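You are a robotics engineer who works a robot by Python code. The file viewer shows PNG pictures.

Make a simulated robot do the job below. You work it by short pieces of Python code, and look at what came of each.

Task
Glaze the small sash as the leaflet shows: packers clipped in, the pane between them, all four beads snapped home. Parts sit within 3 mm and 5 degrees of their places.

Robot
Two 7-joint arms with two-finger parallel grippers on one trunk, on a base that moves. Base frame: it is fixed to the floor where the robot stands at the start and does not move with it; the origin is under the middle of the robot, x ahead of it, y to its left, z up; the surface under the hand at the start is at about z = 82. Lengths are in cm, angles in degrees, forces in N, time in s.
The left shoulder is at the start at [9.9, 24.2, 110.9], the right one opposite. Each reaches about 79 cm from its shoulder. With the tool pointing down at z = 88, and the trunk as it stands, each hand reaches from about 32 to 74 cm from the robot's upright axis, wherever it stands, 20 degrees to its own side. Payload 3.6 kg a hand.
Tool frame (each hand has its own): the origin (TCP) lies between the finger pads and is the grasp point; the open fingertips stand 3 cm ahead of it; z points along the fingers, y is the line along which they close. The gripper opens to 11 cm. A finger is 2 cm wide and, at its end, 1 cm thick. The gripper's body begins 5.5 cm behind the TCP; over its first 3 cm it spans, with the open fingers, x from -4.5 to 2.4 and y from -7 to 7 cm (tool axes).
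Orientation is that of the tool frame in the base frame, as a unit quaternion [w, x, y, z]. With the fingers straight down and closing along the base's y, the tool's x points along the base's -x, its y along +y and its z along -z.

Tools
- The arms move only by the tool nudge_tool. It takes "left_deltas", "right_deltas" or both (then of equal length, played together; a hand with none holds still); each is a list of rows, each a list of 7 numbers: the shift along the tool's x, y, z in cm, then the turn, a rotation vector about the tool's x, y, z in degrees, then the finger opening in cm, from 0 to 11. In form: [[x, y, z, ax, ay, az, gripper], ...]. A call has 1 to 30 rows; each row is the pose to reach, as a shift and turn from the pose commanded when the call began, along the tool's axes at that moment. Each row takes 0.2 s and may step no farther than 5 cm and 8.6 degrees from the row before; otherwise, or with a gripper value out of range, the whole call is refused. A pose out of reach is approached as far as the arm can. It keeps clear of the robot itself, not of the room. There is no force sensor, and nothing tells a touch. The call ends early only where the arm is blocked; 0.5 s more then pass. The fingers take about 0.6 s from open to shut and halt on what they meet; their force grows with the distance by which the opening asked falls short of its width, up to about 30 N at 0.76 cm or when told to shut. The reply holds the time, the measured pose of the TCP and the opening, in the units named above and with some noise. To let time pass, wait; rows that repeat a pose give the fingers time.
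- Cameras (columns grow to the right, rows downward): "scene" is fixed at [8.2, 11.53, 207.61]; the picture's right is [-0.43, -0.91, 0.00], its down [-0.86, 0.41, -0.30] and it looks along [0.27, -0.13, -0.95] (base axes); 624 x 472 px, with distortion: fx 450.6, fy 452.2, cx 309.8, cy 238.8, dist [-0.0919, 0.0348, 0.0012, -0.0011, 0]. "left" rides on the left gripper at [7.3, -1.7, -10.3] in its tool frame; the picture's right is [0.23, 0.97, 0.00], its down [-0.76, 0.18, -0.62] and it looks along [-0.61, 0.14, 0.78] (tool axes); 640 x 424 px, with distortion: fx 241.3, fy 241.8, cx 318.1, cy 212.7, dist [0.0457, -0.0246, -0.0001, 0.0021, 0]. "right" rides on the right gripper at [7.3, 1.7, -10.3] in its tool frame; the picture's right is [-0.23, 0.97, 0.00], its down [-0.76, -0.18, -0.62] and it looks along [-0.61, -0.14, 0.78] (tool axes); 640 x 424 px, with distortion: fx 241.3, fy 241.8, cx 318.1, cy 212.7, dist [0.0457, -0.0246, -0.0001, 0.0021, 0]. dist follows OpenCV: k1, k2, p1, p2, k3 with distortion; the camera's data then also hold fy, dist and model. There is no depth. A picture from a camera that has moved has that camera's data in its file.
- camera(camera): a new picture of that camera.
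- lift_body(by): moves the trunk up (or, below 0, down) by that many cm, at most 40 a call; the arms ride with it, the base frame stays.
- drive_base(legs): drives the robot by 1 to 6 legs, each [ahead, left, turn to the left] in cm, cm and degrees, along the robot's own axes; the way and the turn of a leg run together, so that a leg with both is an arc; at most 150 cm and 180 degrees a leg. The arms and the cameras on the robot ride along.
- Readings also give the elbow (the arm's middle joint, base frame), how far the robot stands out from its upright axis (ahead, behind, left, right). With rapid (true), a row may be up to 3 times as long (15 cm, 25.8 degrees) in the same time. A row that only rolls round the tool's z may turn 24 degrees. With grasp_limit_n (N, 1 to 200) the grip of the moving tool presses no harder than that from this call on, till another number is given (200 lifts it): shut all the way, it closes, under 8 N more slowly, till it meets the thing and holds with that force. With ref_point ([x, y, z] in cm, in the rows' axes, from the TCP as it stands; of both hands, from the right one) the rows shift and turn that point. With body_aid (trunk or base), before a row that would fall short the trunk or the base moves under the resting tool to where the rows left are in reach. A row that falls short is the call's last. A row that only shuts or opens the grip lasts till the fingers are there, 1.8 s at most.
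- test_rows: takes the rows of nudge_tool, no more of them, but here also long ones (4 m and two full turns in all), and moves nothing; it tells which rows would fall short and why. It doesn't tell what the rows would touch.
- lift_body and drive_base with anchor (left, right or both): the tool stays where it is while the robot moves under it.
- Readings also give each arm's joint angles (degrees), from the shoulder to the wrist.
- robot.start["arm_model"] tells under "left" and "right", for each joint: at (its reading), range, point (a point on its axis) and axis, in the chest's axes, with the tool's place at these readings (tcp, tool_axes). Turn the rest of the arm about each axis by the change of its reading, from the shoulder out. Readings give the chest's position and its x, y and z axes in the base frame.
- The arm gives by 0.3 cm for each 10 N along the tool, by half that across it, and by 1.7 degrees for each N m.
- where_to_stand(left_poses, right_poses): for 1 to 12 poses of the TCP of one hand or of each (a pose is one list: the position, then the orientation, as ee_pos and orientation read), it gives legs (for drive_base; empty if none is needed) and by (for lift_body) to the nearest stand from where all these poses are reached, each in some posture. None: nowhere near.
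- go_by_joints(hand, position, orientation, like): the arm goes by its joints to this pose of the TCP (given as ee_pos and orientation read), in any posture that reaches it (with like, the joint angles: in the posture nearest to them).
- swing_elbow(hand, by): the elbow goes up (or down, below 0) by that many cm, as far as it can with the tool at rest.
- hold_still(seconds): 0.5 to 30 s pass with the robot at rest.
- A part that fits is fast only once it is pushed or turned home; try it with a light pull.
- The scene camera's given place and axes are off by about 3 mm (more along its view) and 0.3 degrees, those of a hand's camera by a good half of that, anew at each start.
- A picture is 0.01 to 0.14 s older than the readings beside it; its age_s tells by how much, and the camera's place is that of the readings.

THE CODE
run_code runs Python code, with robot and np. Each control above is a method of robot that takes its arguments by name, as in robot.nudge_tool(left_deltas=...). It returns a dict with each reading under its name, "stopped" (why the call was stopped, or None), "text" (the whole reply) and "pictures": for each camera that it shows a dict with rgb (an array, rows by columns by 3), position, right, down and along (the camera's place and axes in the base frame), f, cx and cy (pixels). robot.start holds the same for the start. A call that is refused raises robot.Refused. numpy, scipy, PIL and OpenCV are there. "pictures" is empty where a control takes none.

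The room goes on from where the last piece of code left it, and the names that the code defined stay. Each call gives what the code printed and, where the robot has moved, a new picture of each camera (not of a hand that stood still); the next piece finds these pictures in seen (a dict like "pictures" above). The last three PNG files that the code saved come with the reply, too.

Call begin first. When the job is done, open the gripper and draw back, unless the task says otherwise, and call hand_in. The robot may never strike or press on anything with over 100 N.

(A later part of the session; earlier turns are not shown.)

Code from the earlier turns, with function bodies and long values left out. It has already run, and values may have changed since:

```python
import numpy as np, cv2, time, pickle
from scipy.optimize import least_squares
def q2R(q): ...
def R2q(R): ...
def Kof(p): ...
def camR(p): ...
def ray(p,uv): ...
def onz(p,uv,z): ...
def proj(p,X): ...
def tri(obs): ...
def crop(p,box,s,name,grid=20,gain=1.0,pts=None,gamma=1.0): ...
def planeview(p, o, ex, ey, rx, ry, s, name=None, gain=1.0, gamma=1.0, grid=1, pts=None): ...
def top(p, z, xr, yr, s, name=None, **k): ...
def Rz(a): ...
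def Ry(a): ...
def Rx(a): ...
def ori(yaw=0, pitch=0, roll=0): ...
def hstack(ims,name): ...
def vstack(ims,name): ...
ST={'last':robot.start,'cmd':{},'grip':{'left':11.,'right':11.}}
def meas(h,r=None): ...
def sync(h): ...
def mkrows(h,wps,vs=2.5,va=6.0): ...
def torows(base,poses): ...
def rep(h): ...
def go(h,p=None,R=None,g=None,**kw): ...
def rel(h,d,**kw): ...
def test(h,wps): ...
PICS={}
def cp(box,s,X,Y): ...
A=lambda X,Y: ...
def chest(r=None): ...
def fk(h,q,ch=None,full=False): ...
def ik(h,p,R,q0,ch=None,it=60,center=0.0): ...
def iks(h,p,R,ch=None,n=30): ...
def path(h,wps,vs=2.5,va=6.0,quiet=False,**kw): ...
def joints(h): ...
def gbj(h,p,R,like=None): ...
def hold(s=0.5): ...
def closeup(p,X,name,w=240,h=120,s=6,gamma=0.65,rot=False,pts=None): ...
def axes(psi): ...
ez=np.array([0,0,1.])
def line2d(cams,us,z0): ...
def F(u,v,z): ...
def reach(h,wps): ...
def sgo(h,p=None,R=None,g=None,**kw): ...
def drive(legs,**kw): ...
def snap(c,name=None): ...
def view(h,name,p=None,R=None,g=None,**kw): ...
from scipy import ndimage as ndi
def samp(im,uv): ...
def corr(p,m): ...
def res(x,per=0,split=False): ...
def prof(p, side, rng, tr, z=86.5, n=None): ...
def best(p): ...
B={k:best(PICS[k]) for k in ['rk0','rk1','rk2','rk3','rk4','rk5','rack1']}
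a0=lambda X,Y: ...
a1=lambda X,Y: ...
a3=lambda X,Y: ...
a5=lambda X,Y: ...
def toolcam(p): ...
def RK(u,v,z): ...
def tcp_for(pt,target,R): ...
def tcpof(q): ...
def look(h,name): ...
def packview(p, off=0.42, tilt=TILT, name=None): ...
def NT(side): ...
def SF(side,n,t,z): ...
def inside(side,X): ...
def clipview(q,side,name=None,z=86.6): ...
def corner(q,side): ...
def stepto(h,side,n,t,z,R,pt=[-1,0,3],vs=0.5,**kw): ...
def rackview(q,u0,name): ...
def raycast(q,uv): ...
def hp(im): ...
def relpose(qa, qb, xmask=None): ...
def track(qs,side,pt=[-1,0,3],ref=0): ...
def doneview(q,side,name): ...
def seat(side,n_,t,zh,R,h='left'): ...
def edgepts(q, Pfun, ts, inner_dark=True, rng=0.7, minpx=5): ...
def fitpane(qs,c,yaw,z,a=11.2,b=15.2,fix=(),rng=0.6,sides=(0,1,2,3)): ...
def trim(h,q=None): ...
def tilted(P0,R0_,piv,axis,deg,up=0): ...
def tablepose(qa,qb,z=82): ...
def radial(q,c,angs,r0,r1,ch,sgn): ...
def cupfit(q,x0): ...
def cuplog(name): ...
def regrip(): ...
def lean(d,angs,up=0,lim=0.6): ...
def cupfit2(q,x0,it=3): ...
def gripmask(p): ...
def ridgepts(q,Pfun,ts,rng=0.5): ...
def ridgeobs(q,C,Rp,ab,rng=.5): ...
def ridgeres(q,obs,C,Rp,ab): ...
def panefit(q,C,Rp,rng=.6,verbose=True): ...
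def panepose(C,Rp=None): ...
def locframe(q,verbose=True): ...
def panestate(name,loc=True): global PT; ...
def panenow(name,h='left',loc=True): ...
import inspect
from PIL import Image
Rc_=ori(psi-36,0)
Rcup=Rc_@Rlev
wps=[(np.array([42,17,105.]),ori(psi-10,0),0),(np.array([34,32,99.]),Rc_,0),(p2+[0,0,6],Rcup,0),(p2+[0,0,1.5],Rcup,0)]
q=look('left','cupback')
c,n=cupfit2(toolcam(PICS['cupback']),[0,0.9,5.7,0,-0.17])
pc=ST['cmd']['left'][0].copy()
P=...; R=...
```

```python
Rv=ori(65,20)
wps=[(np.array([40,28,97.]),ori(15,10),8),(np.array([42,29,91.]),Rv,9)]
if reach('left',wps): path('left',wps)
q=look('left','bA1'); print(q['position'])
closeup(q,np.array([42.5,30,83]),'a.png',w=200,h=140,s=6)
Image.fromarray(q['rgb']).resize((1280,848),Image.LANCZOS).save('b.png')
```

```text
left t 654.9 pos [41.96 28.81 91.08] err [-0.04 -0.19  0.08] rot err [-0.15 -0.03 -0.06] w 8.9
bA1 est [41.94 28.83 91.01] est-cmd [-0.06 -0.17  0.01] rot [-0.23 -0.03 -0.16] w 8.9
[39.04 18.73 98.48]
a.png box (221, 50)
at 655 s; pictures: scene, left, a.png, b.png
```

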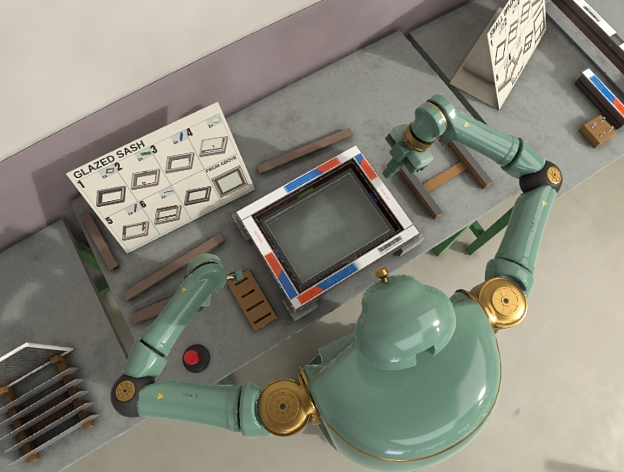

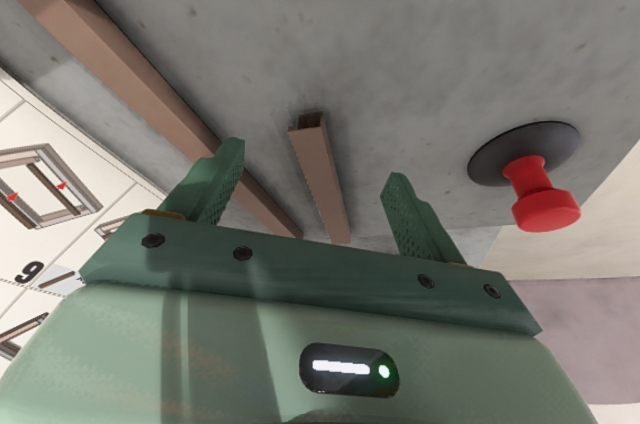

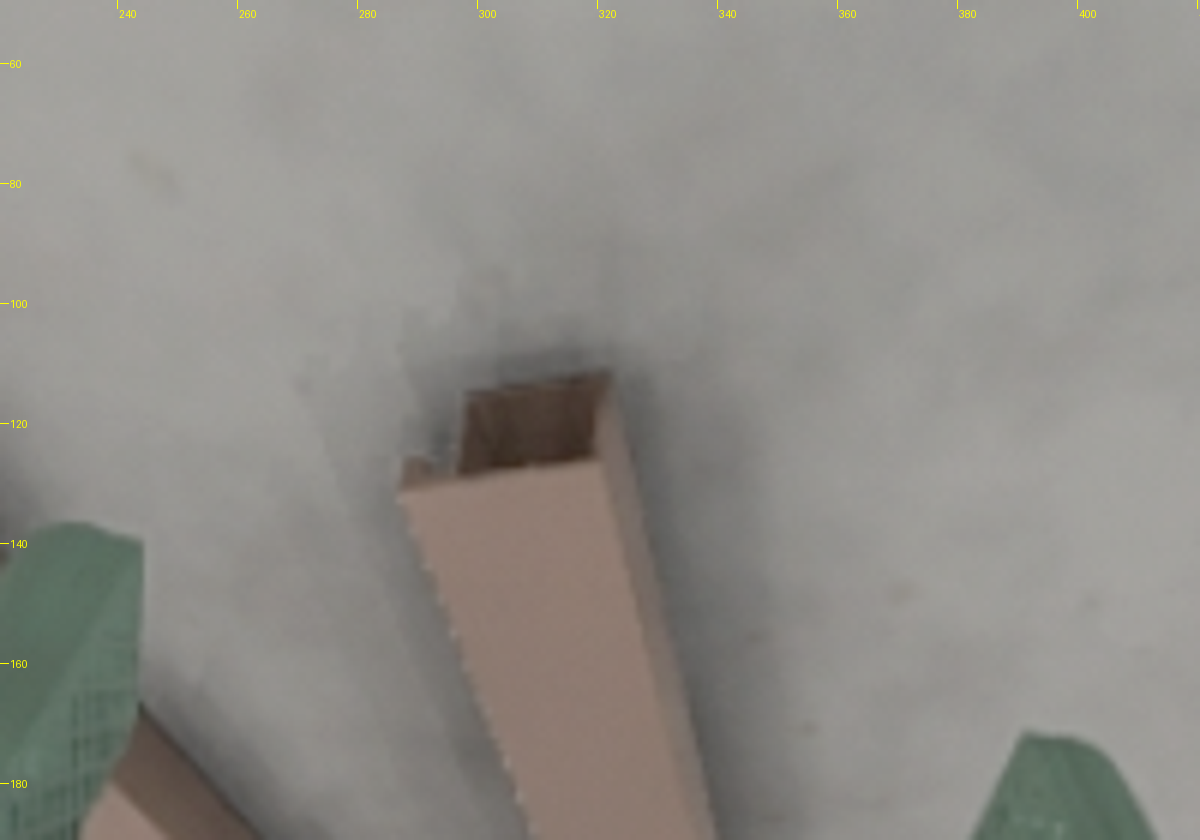

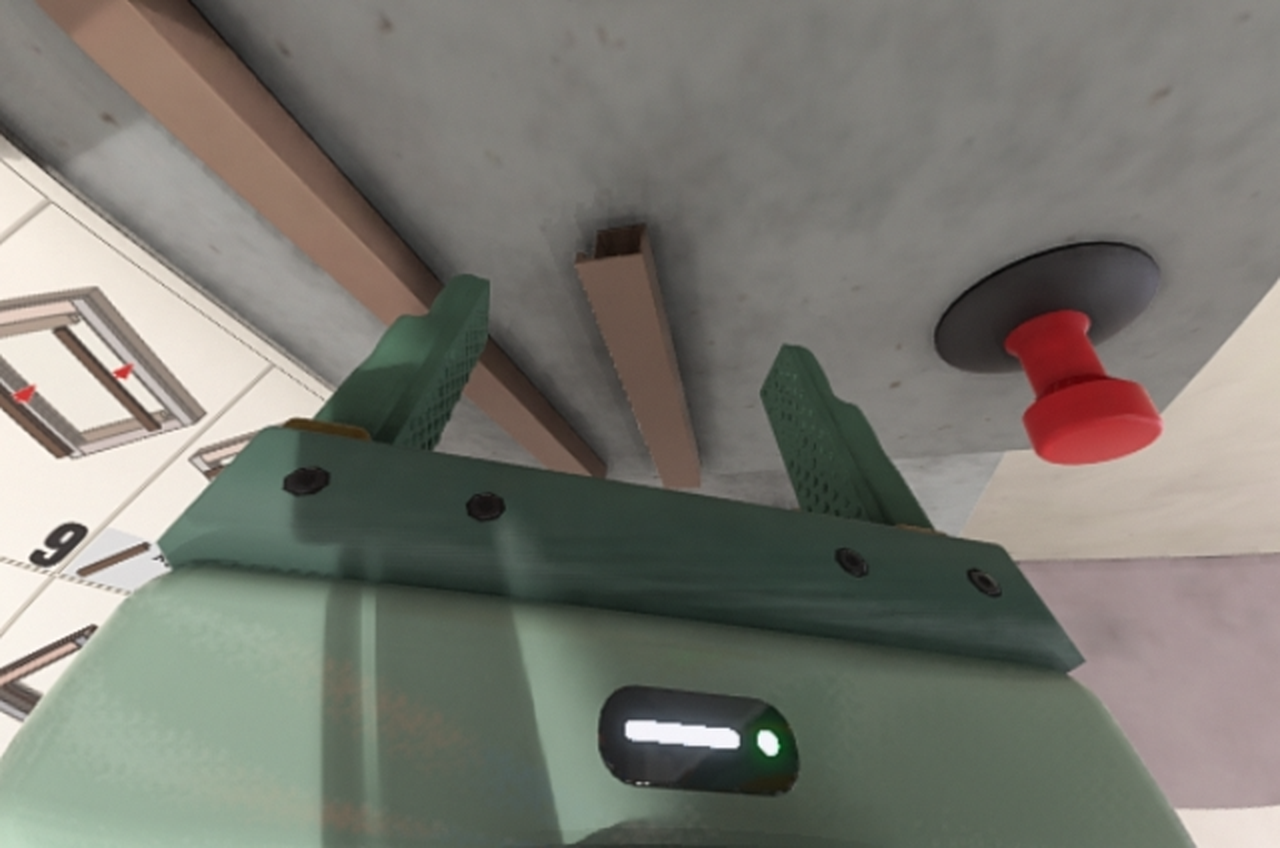

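```python
Rv=ori(75,40)
wps=[(np.array([43.2,33,89.]),Rv,9),(np.array([43.2,34,87.]),Rv,9)]
if reach('left',wps): path('left',wps)
q=look('left','bA2'); print(q['position'],joints('left'))
closeup(q,np.array([42.5,30,83]),'a.png',w=160,h=110,s=8)
Image.fromarray(q['rgb']).resize((1280,848),Image.LANCZOS).save('b.png')
```

```text
left hand would fall short: row 1, 2 (row 1: joint 7 at its end (1 is at the shoulder); short by 1.9 cm and 9.0 degrees; another posture of the arm reaches the last pose; with body_aid the robot looks for a place from which the rows are in reach)
bA2 est [41.94 28.84 91.01] est-cmd [-0.06 -0.16  0.01] rot [-0.23 -0.02 -0.17] w 8.9
[39.04 18.74 98.48] [  93.7   66.   -91.9  122.4  105.1 -116.6  160.9]
a.png box (241, 65)
at 656 s; pictures: scene, a.png, b.png
```

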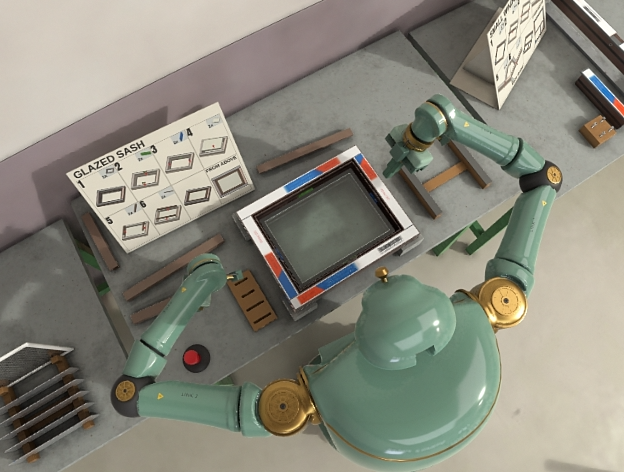

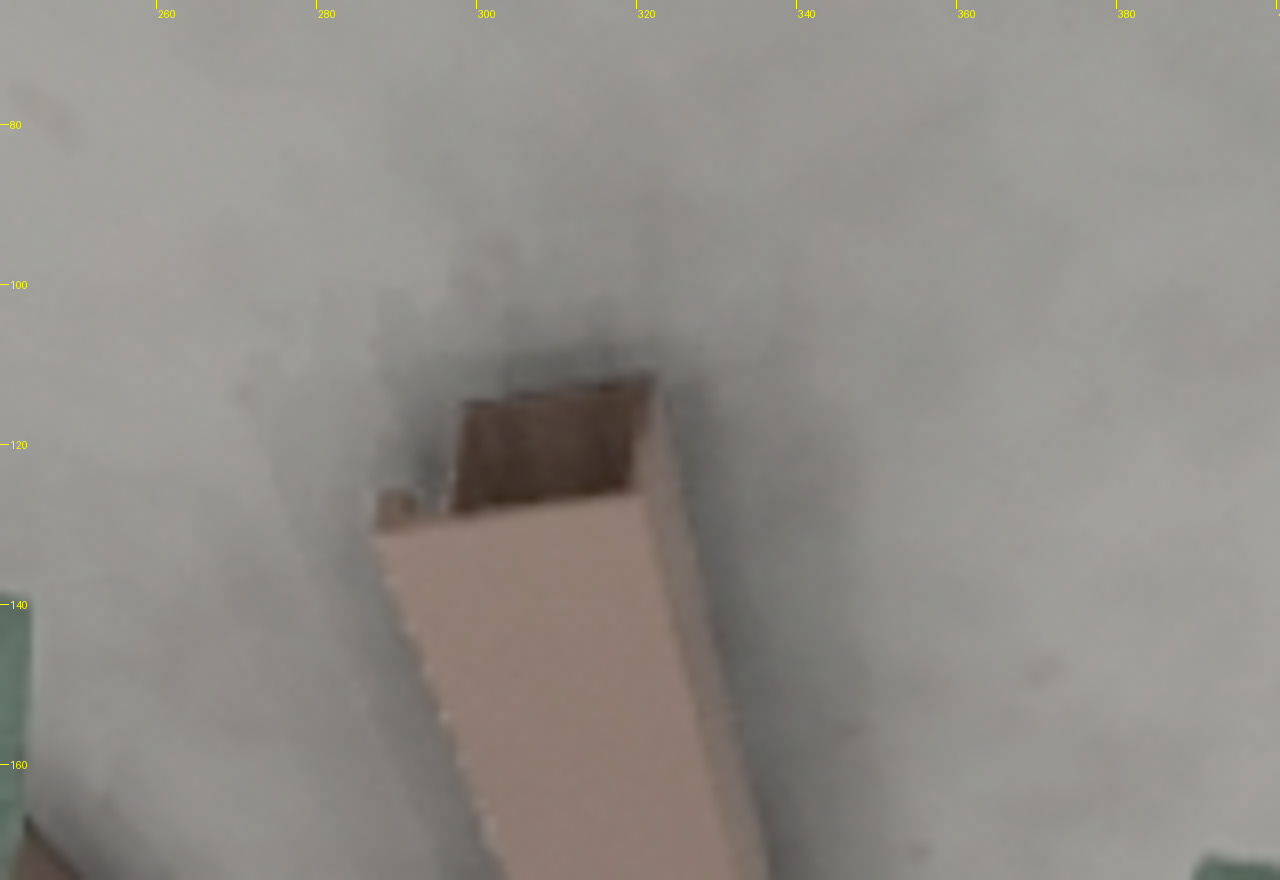

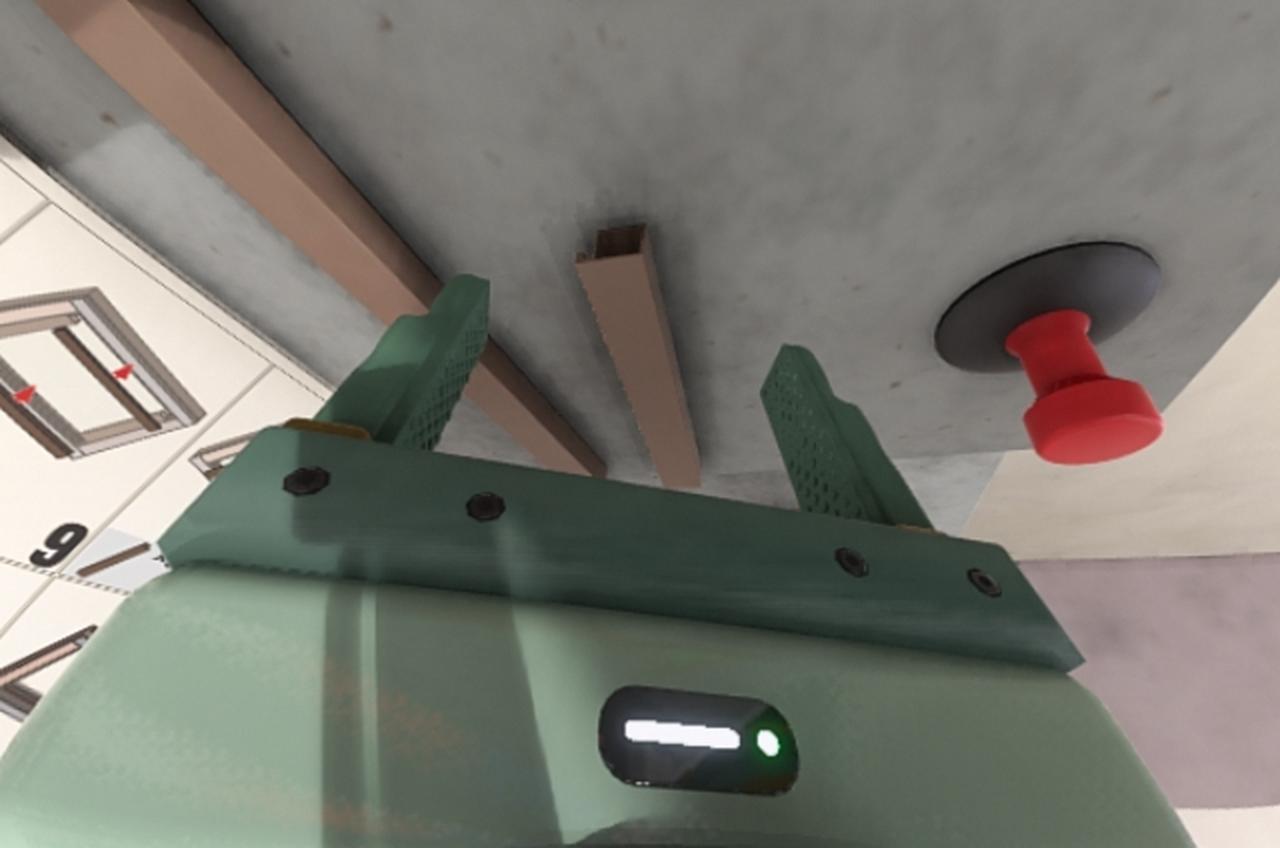

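```python
for yw,pt in((64,38),(60,38),(56,38),(56,30)):
    Rv=ori(yw,pt)
    wps=[(np.array([44.5,32,89.5]),Rv,9),(np.array([44.5,32.5,88.]),Rv,9)]
    if reach('left',wps):
        print(yw,pt); path('left',wps); break
q=look('left','bA2'); print(q['position'],joints('left'))
closeup(q,np.array([42.5,30,83]),'a.png',w=160,h=110,s=8)
Image.fromarray(q['rgb']).resize((1280,848),Image.LANCZOS).save('b.png')
```

```text
64 38
left t 657.2 pos [44.48 32.56 88.07] err [-0.02  0.06  0.07] rot err [ 0.35  0.16 -0.29] w 8.9
bA2 est [44.39 32.52 88.09] est-cmd [-0.11  0.02  0.09] rot [ 0.25  0.12 -0.24] w 8.9
[40.52 20.82 91.89] [  89.    62.3  -97.7  119.3   86.9 -122.7  166.6]
a.png box (276, 21)
at 658 s; pictures: scene, left, a.png, b.png
```

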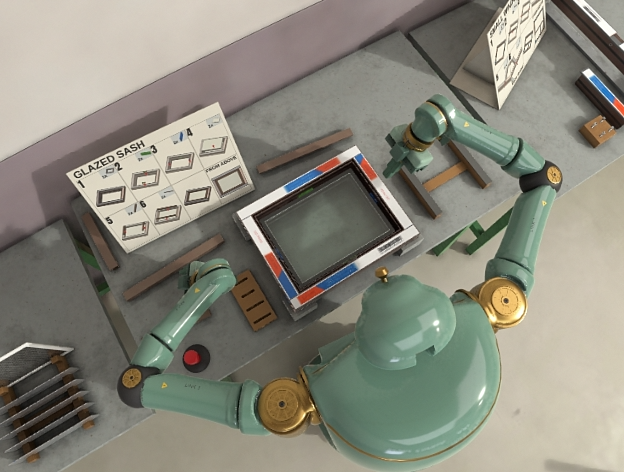

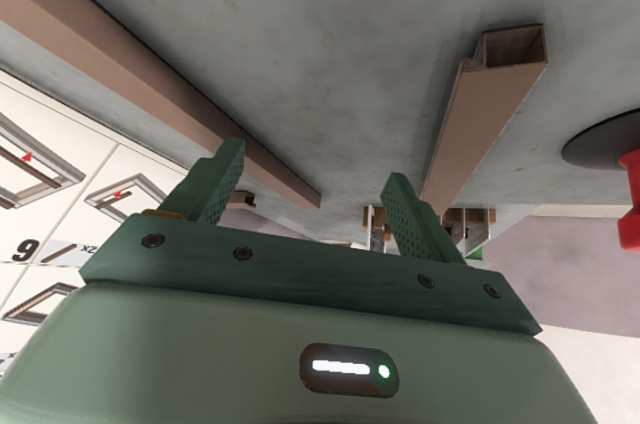

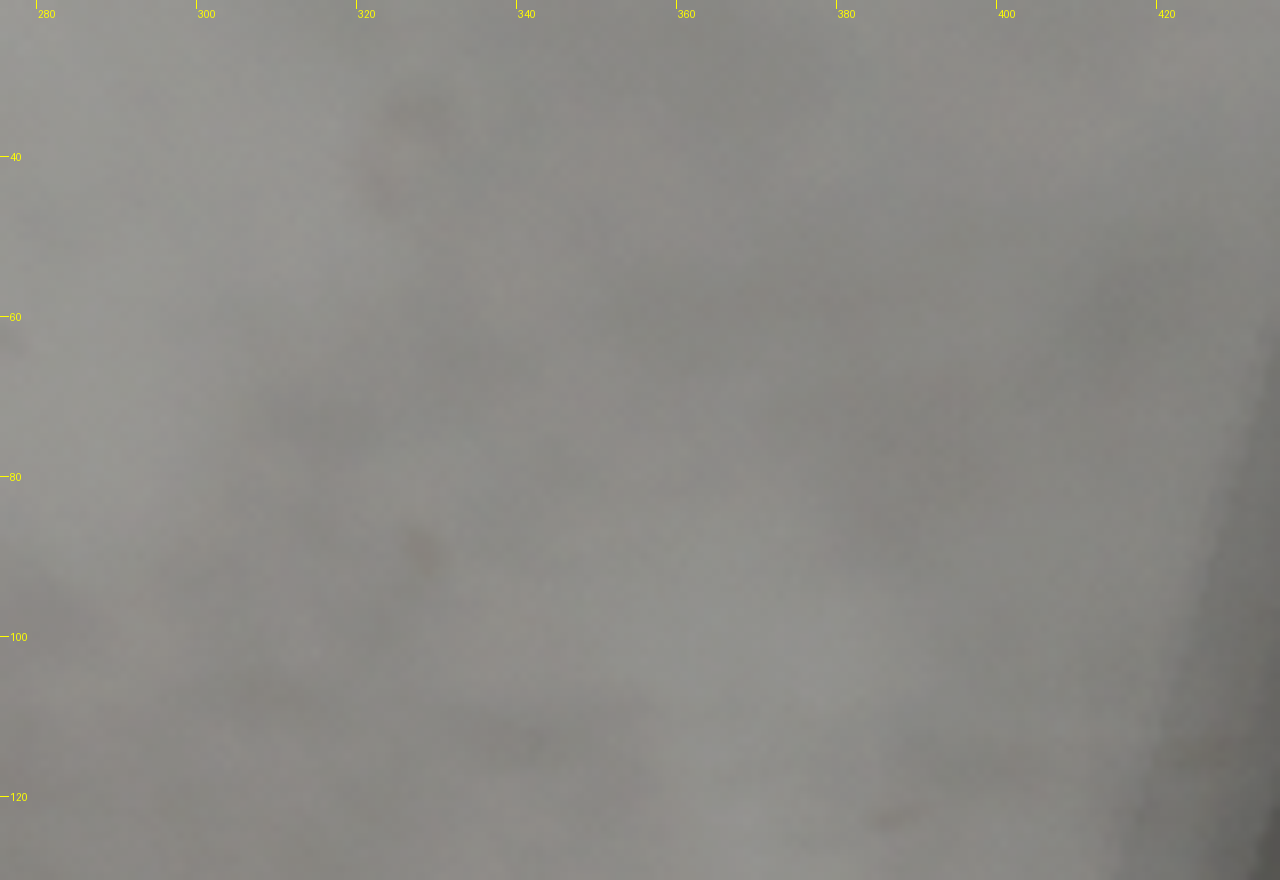

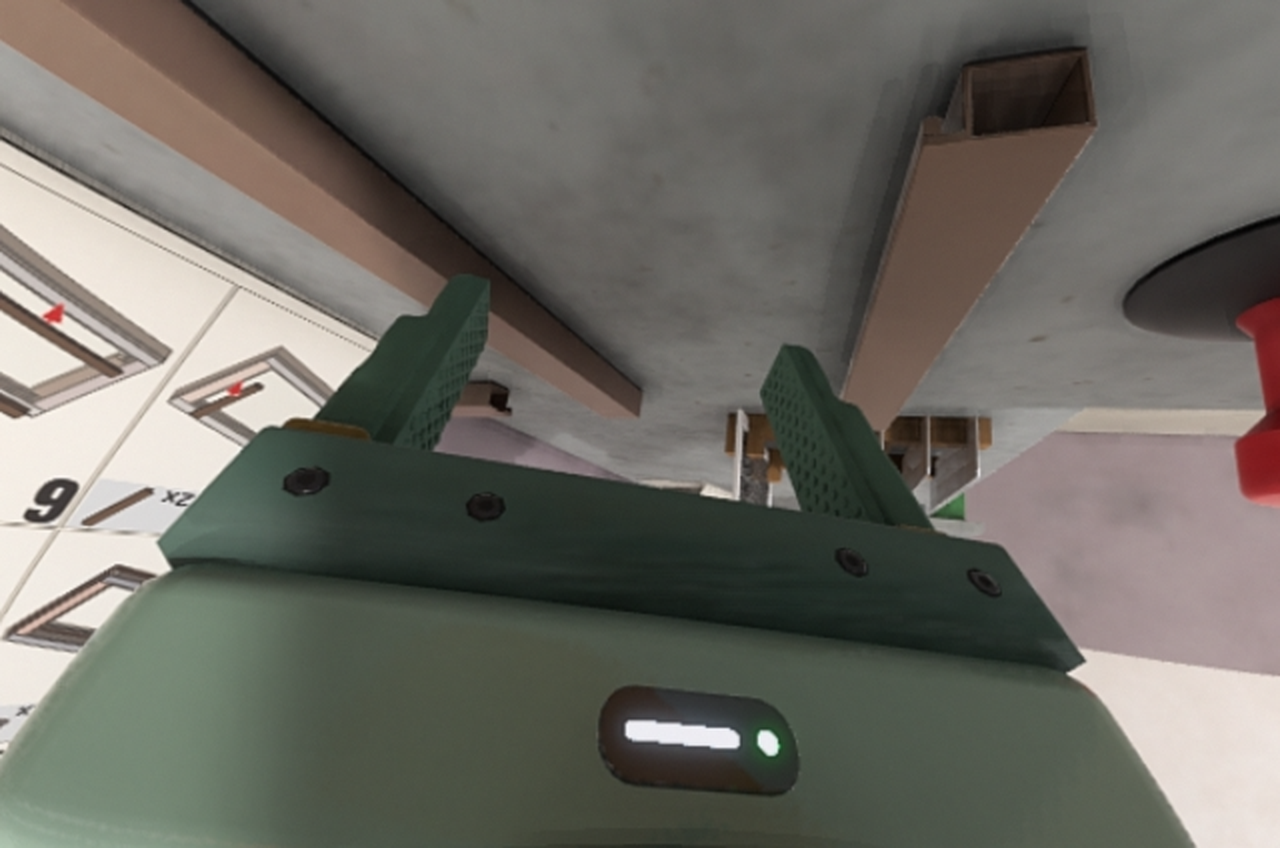

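```python
s1=snap('scene','sc1')
im0=PICS['sc0']['rgb'][220:400,90:290]; im1=s1['rgb'][220:400,90:290]
Image.fromarray(np.hstack([im0,im1])).resize((1600,720),Image.LANCZOS).save('a.png')
q1=B['bA1'];q2=B['bA2']
for z in(82,84,84.5,85):
    print(z,'pic1',onz(q1,[[287,131],[320.5,126],[322,111],[298,114.5]],z).round(2).tolist())
    print(z,'pic2',onz(q2,[[462,70],[547.5,62.5],[543,23.5],[481,33]],z).round(2).tolist())
print(onz(q1,[[332,243],[350,243]],84.5), onz(q2,[[423,200],[440,214]],84.5))
print(ST['last']['text'])
```

```text
82 pic1 [[45.85, 31.26, 82.0], [42.94, 31.24, 82.0], [42.54, 29.92, 82.0], [44.46, 29.9, 82.0]]
82 pic2 [[37.94, 31.38, 82.0], [34.72, 31.43, 82.0], [35.74, 29.54, 82.0], [37.71, 29.62, 82.0]]
84 pic1 [[45.03, 29.74, 84.0], [42.47, 29.72, 84.0], [42.11, 28.56, 84.0], [43.81, 28.54, 84.0]]
84 pic2 [[38.46, 29.24, 84.0], [35.89, 29.29, 84.0], [36.71, 27.77, 84.0], [38.28, 27.84, 84.0]]
84.5 pic1 [[44.82, 29.36, 84.5], [42.35, 29.34, 84.5], [42.01, 28.22, 84.5], [43.64, 28.2, 84.5]]
84.5 pic2 [[38.59, 28.71, 84.5], [36.18, 28.75, 84.5], [36.95, 27.33, 84.5], [38.42, 27.39, 84.5]]
85 pic1 [[44.61, 28.98, 85.0], [42.23, 28.96, 85.0], [41.9, 27.88, 85.0], [43.48, 27.87, 85.0]]
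85 pic2 [[38.72, 28.17, 85.0], [36.48, 28.21, 85.0], [37.19, 26.89, 85.0], [38.56, 26.95, 85.0]]
[[44.82 48.08 84.5 ]
 [42.41 48.22 84.5 ]] [[38.09 42.86 84.5 ]
 [36.02 47.09 84.5 ]]
time_s: 657.7
left_ee_pos: [44.46, 32.52, 88.1]
left_orientation: [0.277, -0.498, 0.803, 0.174]
left_width: 8.9
left_joint angles: [89.0, 62.3, -97.7, 119.3, 86.9, -122.7, 166.6]
left_elbow: [22.65, 44.39, 110.45]
right_ee_pos: [45.66, -28.28, 105.99]
right_orientation: [-0.145, 0.727, -0.652, -0.159]
right_width: 0.01
right_joint angles: [102.7, 55.9, -75.4, 102.1, -101.3, 107.5, 98.5]
right_elbow: [25.61, -54.45, 115.73]
trunk travel left (down, up): [-26.0, 50.3]
robot x, y, heading: [-2.86, -6.13, -0.2]
stands out: [55.1, 32.2, 57.2, 55.6]
chest position: [3.92, -6.02, 114.44]
chest axes: [[0.982, -0.0031, -0.1888], [0.0032, 1.0, 0.0], [0.1888, -0.0006, 0.982]]
at 658 s; pictures: a.png
```

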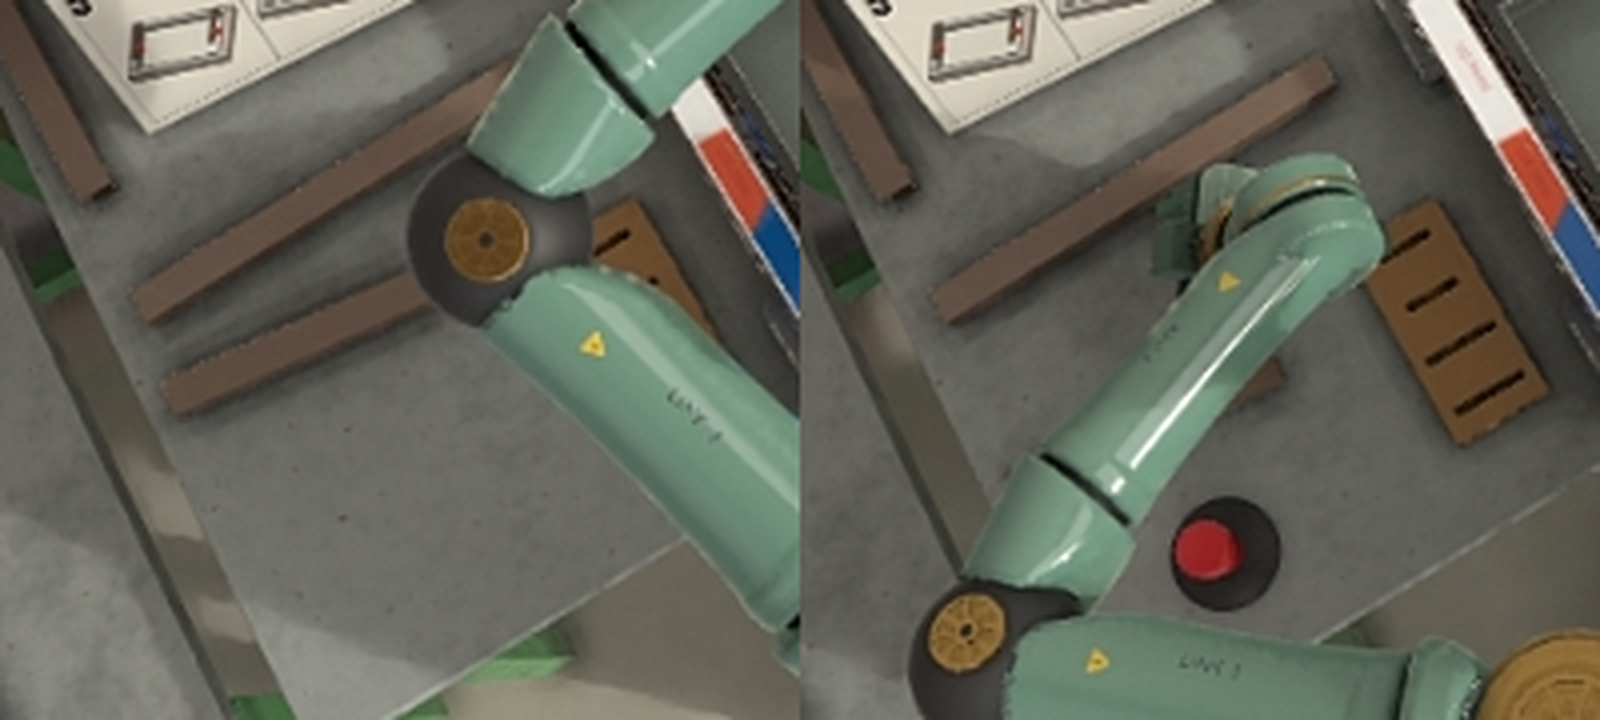

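```python
q=B['bA2']
planeview(q,np.array([37,29.58,82.]),np.array([1.,0,0]),np.array([0,0,1.]),(-2,2.5),(-0.6,2.6),280,'a.png',grid=0.5,gamma=0.6)
crop(q,(440,5,570,95),10,'b.png',gamma=0.6)
```

```text
at 658 s; pictures: a.png, b.png
```

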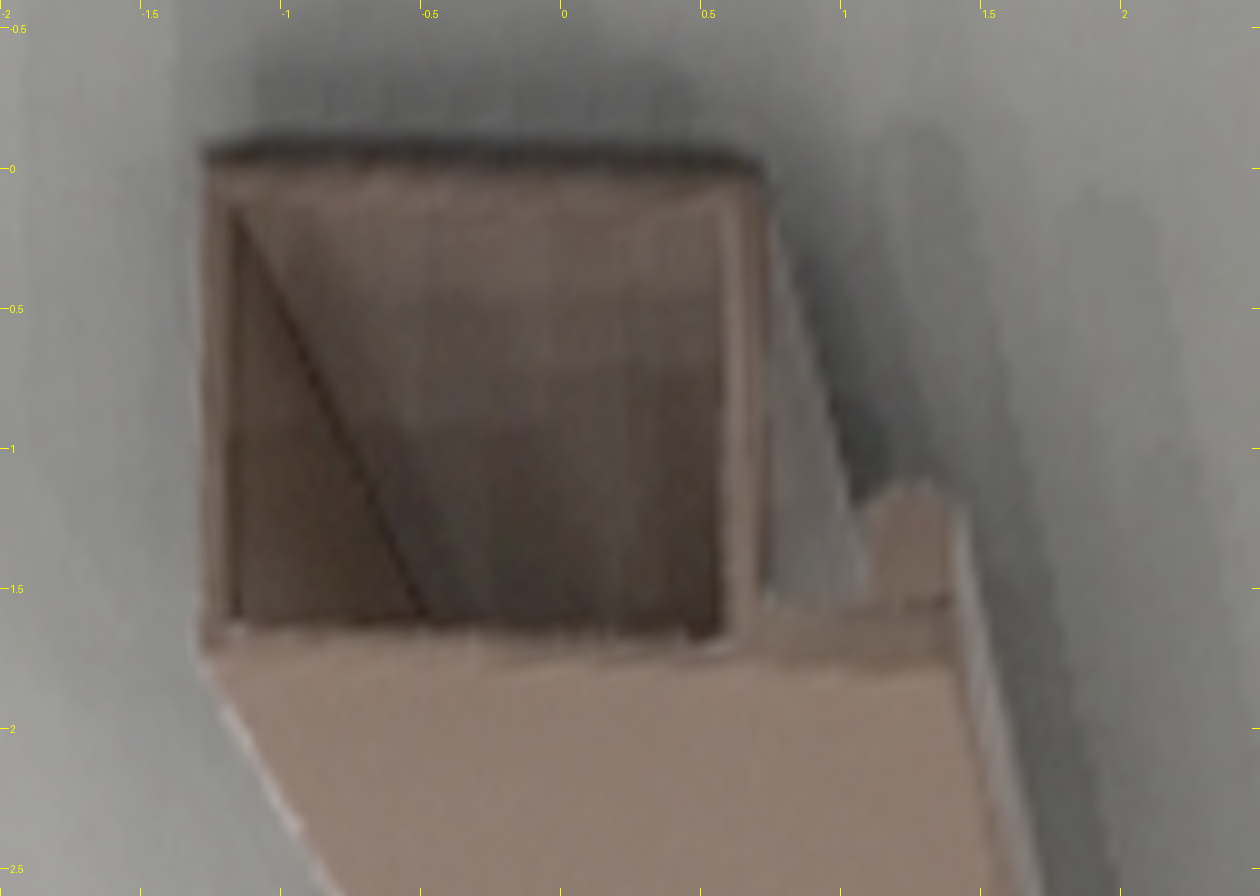

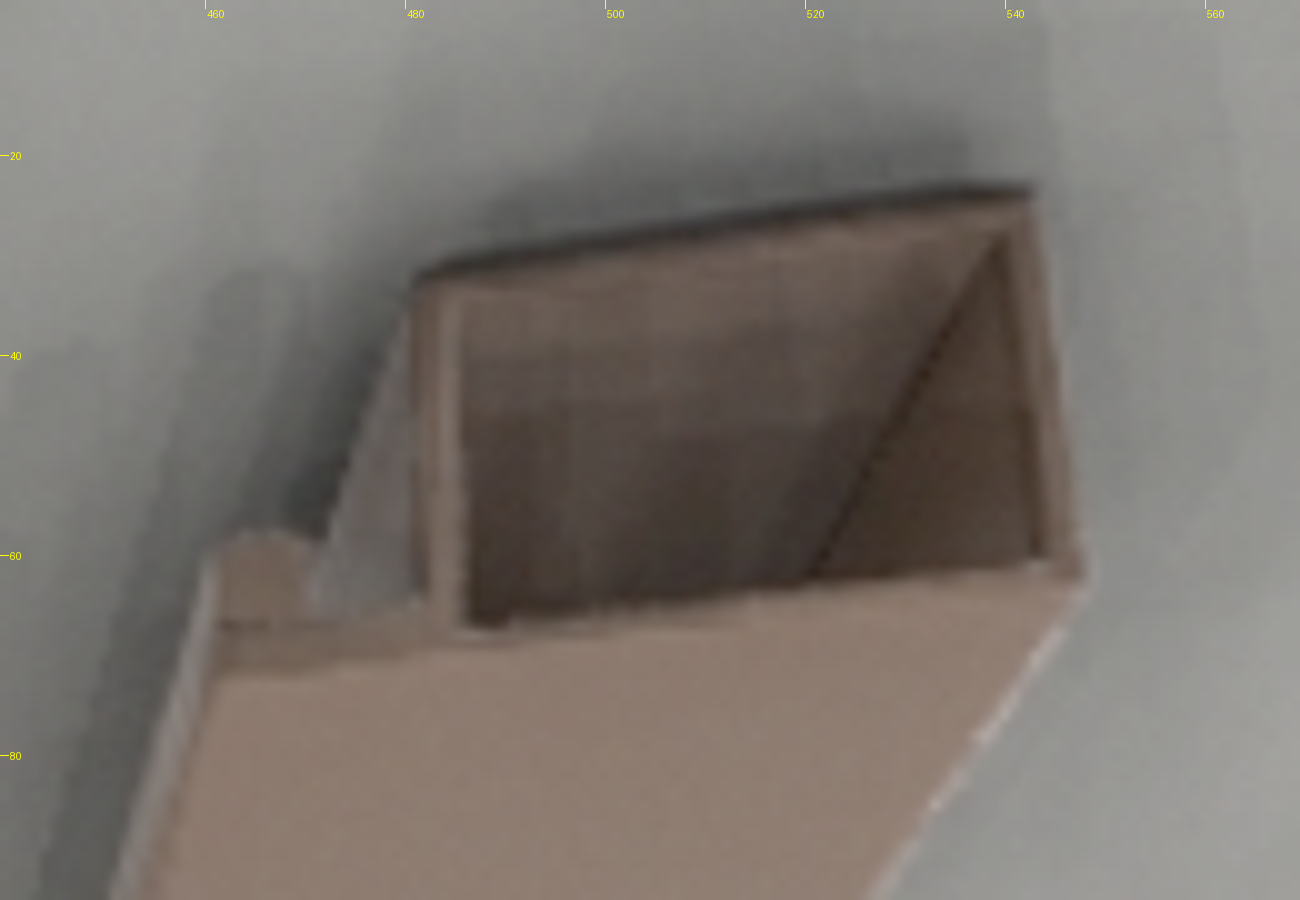

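```python
wps=[(np.array([44.5,31,95.]),ori(55,20),9),(np.array([44,38,97.]),ori(0,0),10.5)]
if reach('left',wps): path('left',wps)
q=look('left','bA3'); print(q['position'],joints('left'))
Image.fromarray(q['rgb']).resize((1280,848),Image.LANCZOS).save('b.png')
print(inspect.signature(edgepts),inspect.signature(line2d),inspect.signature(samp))
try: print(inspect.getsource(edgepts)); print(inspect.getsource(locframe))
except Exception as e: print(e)
```

```text
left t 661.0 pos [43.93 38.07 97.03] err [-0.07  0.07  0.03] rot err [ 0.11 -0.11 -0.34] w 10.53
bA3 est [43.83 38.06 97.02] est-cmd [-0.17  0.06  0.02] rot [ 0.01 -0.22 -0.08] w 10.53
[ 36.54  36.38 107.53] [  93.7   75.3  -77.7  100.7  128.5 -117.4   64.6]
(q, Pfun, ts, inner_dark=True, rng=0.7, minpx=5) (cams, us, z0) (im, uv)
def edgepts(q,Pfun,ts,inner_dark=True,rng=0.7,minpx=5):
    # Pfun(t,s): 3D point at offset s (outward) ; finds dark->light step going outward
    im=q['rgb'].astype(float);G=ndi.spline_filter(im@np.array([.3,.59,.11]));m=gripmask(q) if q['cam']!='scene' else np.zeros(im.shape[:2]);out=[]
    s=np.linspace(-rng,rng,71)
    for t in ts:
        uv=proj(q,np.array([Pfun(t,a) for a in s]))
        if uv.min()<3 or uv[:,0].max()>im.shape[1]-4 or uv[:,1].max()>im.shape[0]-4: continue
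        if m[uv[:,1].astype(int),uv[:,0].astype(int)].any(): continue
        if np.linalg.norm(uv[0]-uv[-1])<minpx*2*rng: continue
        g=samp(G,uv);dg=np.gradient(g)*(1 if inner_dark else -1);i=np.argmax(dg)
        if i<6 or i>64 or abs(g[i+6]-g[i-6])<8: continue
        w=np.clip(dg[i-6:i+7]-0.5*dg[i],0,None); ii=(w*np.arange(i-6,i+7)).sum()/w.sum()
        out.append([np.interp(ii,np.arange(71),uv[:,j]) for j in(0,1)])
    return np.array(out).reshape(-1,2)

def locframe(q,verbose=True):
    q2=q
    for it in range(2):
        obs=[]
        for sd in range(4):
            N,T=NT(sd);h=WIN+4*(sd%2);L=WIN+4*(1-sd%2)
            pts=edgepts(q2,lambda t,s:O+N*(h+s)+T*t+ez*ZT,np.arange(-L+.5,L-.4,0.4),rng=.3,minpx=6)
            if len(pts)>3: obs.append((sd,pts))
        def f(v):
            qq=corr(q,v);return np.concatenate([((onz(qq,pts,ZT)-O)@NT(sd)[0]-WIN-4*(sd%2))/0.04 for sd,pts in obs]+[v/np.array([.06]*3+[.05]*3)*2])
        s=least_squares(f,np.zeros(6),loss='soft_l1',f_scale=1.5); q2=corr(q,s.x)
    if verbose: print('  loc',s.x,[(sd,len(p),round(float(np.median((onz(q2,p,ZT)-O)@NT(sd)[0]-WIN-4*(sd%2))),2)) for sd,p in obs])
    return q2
at 662 s; pictures: scene, left, b.png
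```

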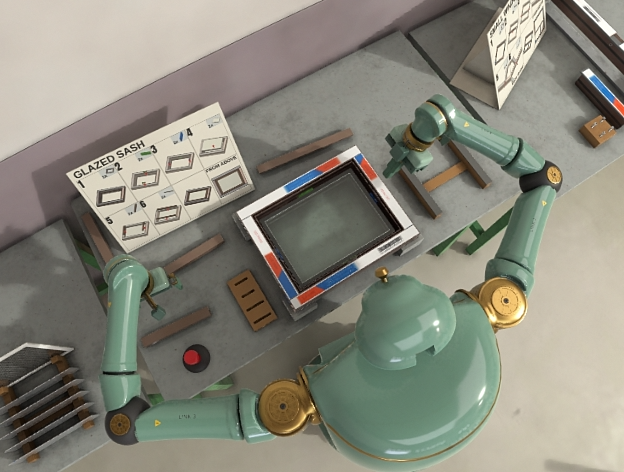

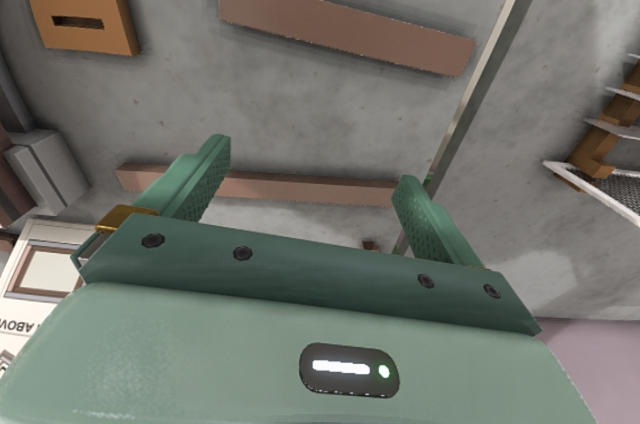

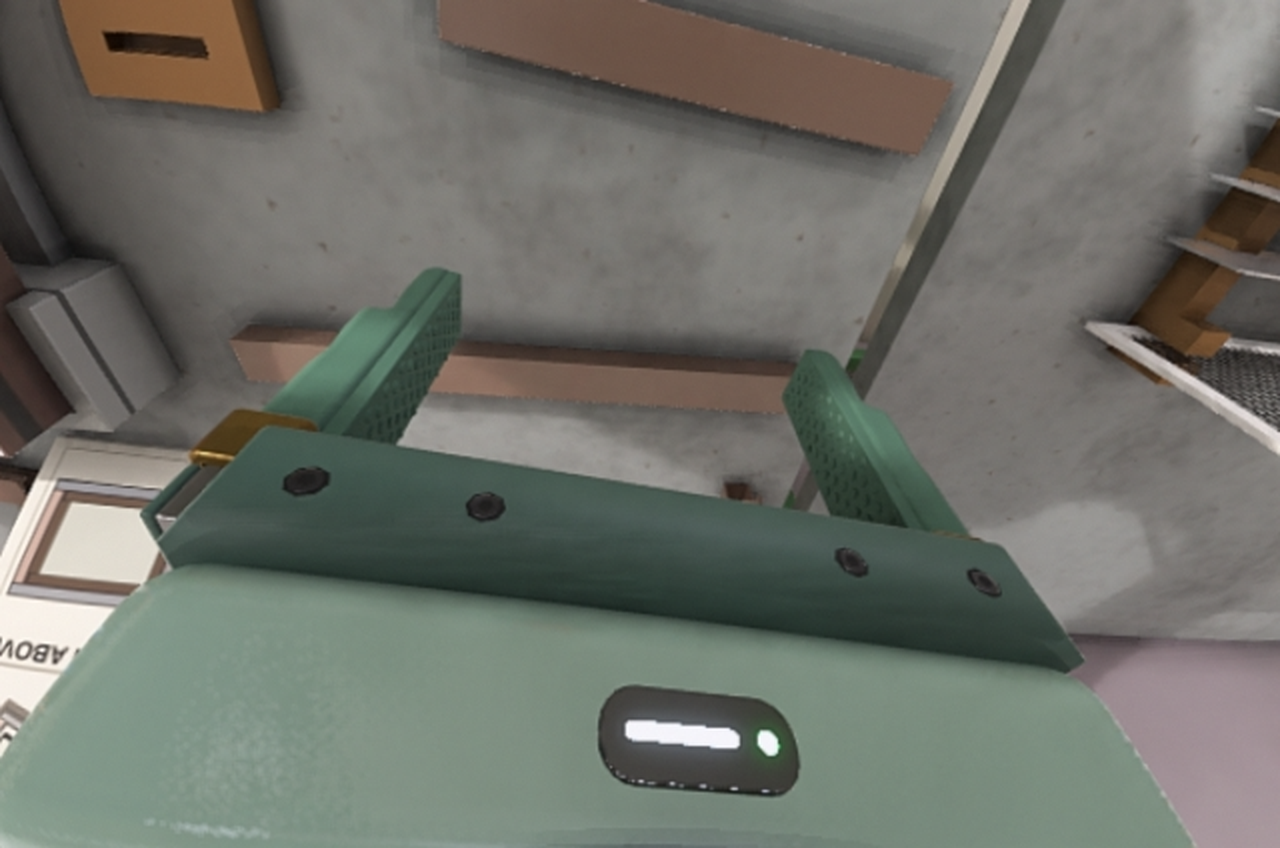

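```python
sgo('left',np.array([40,39.5,91.]),ori(0,0),10.5,quiet=True); qa=look('left','bA4')
sgo('left',np.array([42,40,90.]),ori(-14,-12),10.5,quiet=True); qb=look('left','bA5')
BW=2.7;BH=1.8
PROF=np.array([[-1.35,0],[1.35,0],[1.35,-0.6],[1.19,-0.67],[0.65,-1.8],[-1.35,-1.8]])
def bframe(x):
    a=np.radians(x[3]); M=np.array([np.cos(a),np.sin(a),0]); T=np.array([-np.sin(a),np.cos(a),0]); return np.array(x[:3],float),M,T
def edge_along(q,G,pfun,rng,mask):
    s=np.linspace(-rng,rng,61); uv=proj(q,np.array([pfun(a) for a in s]))
    H,W=q['rgb'].shape[:2]
    if uv.min()<2 or uv[:,0].max()>W-3 or uv[:,1].max()>H-3: return None
    if mask[uv[:,1].astype(int),uv[:,0].astype(int)].any(): return None
    dg=np.sqrt(sum(np.gradient(samp(g,uv))**2 for g in G)); i=np.argmax(dg)
    if i<4 or i>56: return None
    lo=i;hi=i
    while lo>0 and dg[lo-1]>0.5*dg[i]: lo-=1
    while hi<60 and dg[hi+1]>0.5*dg[i]: hi+=1
    w=dg[lo:hi+1]-0.5*dg[i]; ii=(w*np.arange(lo,hi+1)).sum()/w.sum()
    return [np.interp(ii,np.arange(61),uv[:,j]) for j in(0,1)]
def beadfit(qs,x0,fixL=False,freez=False,rngs=(0.6,0.3,0.2),draw=None):
    # x = cx,cy,ztop,angle of leg direction,L
    x=np.array(x0,float)
    Gs=[]
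    for q in qs:
        im=q['rgb'].astype(float); S=im.sum(2)+30
        Gs.append(([ndi.spline_filter((im[...,0]-im[...,1])/S*900),ndi.spline_filter(im.mean(2)*0.35)],gripmask(q) if q['cam']!='scene' else np.zeros(im.shape[:2])))
    for rng in rngs:
        c,M,T=bframe(x);L=x[4];obs=[]
        for q,(G,mask) in zip(qs,Gs):
            cm=np.array([(q['position']-c)@M,(q['position']-c)[2]]); d=PROF-cm; ang=np.arctan2(d[:,0],-d[:,1])
            for k in(np.argmin(ang),np.argmax(ang)):
                m,z=PROF[k]
                pts=[edge_along(q,G,lambda a:c+M*(m+a)+ez*z+T*t,rng,mask) for t in np.arange(-L/2+.6,L/2-.5,0.5)]
                pts=[p for p in pts if p is not None]
                if len(pts)>2: obs.append((q,np.array(pts),'m',m,z))
            for sg in(-1,1):
                pts=[edge_along(q,G,lambda a:c+M*m+T*(sg*L/2+a),rng,mask) for m in np.linspace(-1.05,1.05,12)]
                pts=[p for p in pts if p is not None]
                if len(pts)>2: obs.append((q,np.array(pts),'t',sg,0))
        def res(x):
            c,M,T=bframe(x);o=[]
            for q,pts,k,a,z in obs:
                X=onz(q,pts,c[2]+z)-c
                o.append(X@M-a if k=='m' else X@T-a*x[4]/2)
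            return o
        def f(x): return np.concatenate(res(x)+[[(x[2]-x0[2])*(0.01 if freez else 100),(x[4]-x0[4])*(100 if fixL else 0.001)]])
        x=least_squares(f,x,loss='soft_l1',f_scale=0.03).x
    print('bead',x.round(3),[(k,round(float(a),2),len(p),round(float(np.median(r)),2)) for (q,p,k,a,z),r in zip(obs,res(x))])
    return x
xA=None
for qq in ([B['bA3']],[qa],[qb],[B['bA3'],qa,qb]):
    xA=beadfit(qq,[37.05,39.2,83.8,0,19.4])
xAz=beadfit([B['bA2'],B['bA3'],qa,qb],xA,freez=True)
Image.fromarray(np.vstack([qa['rgb'][:260],qb['rgb'][:260]])).resize((1280,1040),Image.LANCZOS).save('b.png')
```

```text
bA4 est [39.88 39.58 91.1 ] est-cmd [-0.12  0.08  0.1 ] rot [-0.01 -0.21 -0.09] w 10.53
bA5 est [41.83 39.9  90.02] est-cmd [-0.17 -0.1   0.02] rot [ 0.17  0.03 -0.04] w 10.53
bead [36.96 39.15 83.8   1.43 19.96] [('m', -1.35, 20, 0.01), ('m', 1.35, 38, -0.0), ('t', -1.0, 4, 0.0), ('t', 1.0, 12, -0.0)]
bead [36.97 39.15 83.8   1.49 20.04] [('m', -1.35, 38, 0.03), ('m', 1.35, 38, -0.02), ('t', -1.0, 12, -0.0), ('t', 1.0, 12, 0.0)]
bead [36.87 39.08 83.8   1.46 20.  ] [('m', -1.35, 38, 0.01), ('m', 1.35, 38, -0.02), ('t', -1.0, 12, 0.0), ('t', 1.0, 12, 0.0)]
bead [36.94 39.12 83.8   1.44 20.01] [('m', -1.35, 20, 0.03), ('m', 1.35, 38, 0.03), ('t', -1.0, 4, 0.05), ('t', 1.0, 12, -0.0), ('m', -1.35, 38, 0.06), ('m', 1.35, 38, 0.01), ('t', -1.0, 12, 0.01), ('t', 1.0, 12, 0.04), ('m', -1.35, 38, -0.05), ('m', 1.35, 38, -0.09), ('t', -1.0, 12, -0.03), ('t', 1.0, 12, -0.04)]
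bead [36.92 39.12 83.91  1.39 19.89] [('m', -1.35, 31, 0.03), ('m', 1.35, 14, -0.15), ('t', -1.0, 12, 0.09), ('m', -1.35, 20, 0.05), ('m', 1.35, 38, 0.03), ('t', -1.0, 4, 0.02), ('t', 1.0, 12, 0.0), ('m', -1.35, 38, 0.05), ('m', 1.35, 38, -0.02), ('t', -1.0, 12, -0.0), ('t', 1.0, 12, 0.04), ('m', -1.35, 38, -0.03), ('m', 1.35, 38, -0.08), ('t', -1.0, 12, -0.03), ('t', 1.0, 12, -0.03)]
at 665 s; pictures: scene, left, b.png
```

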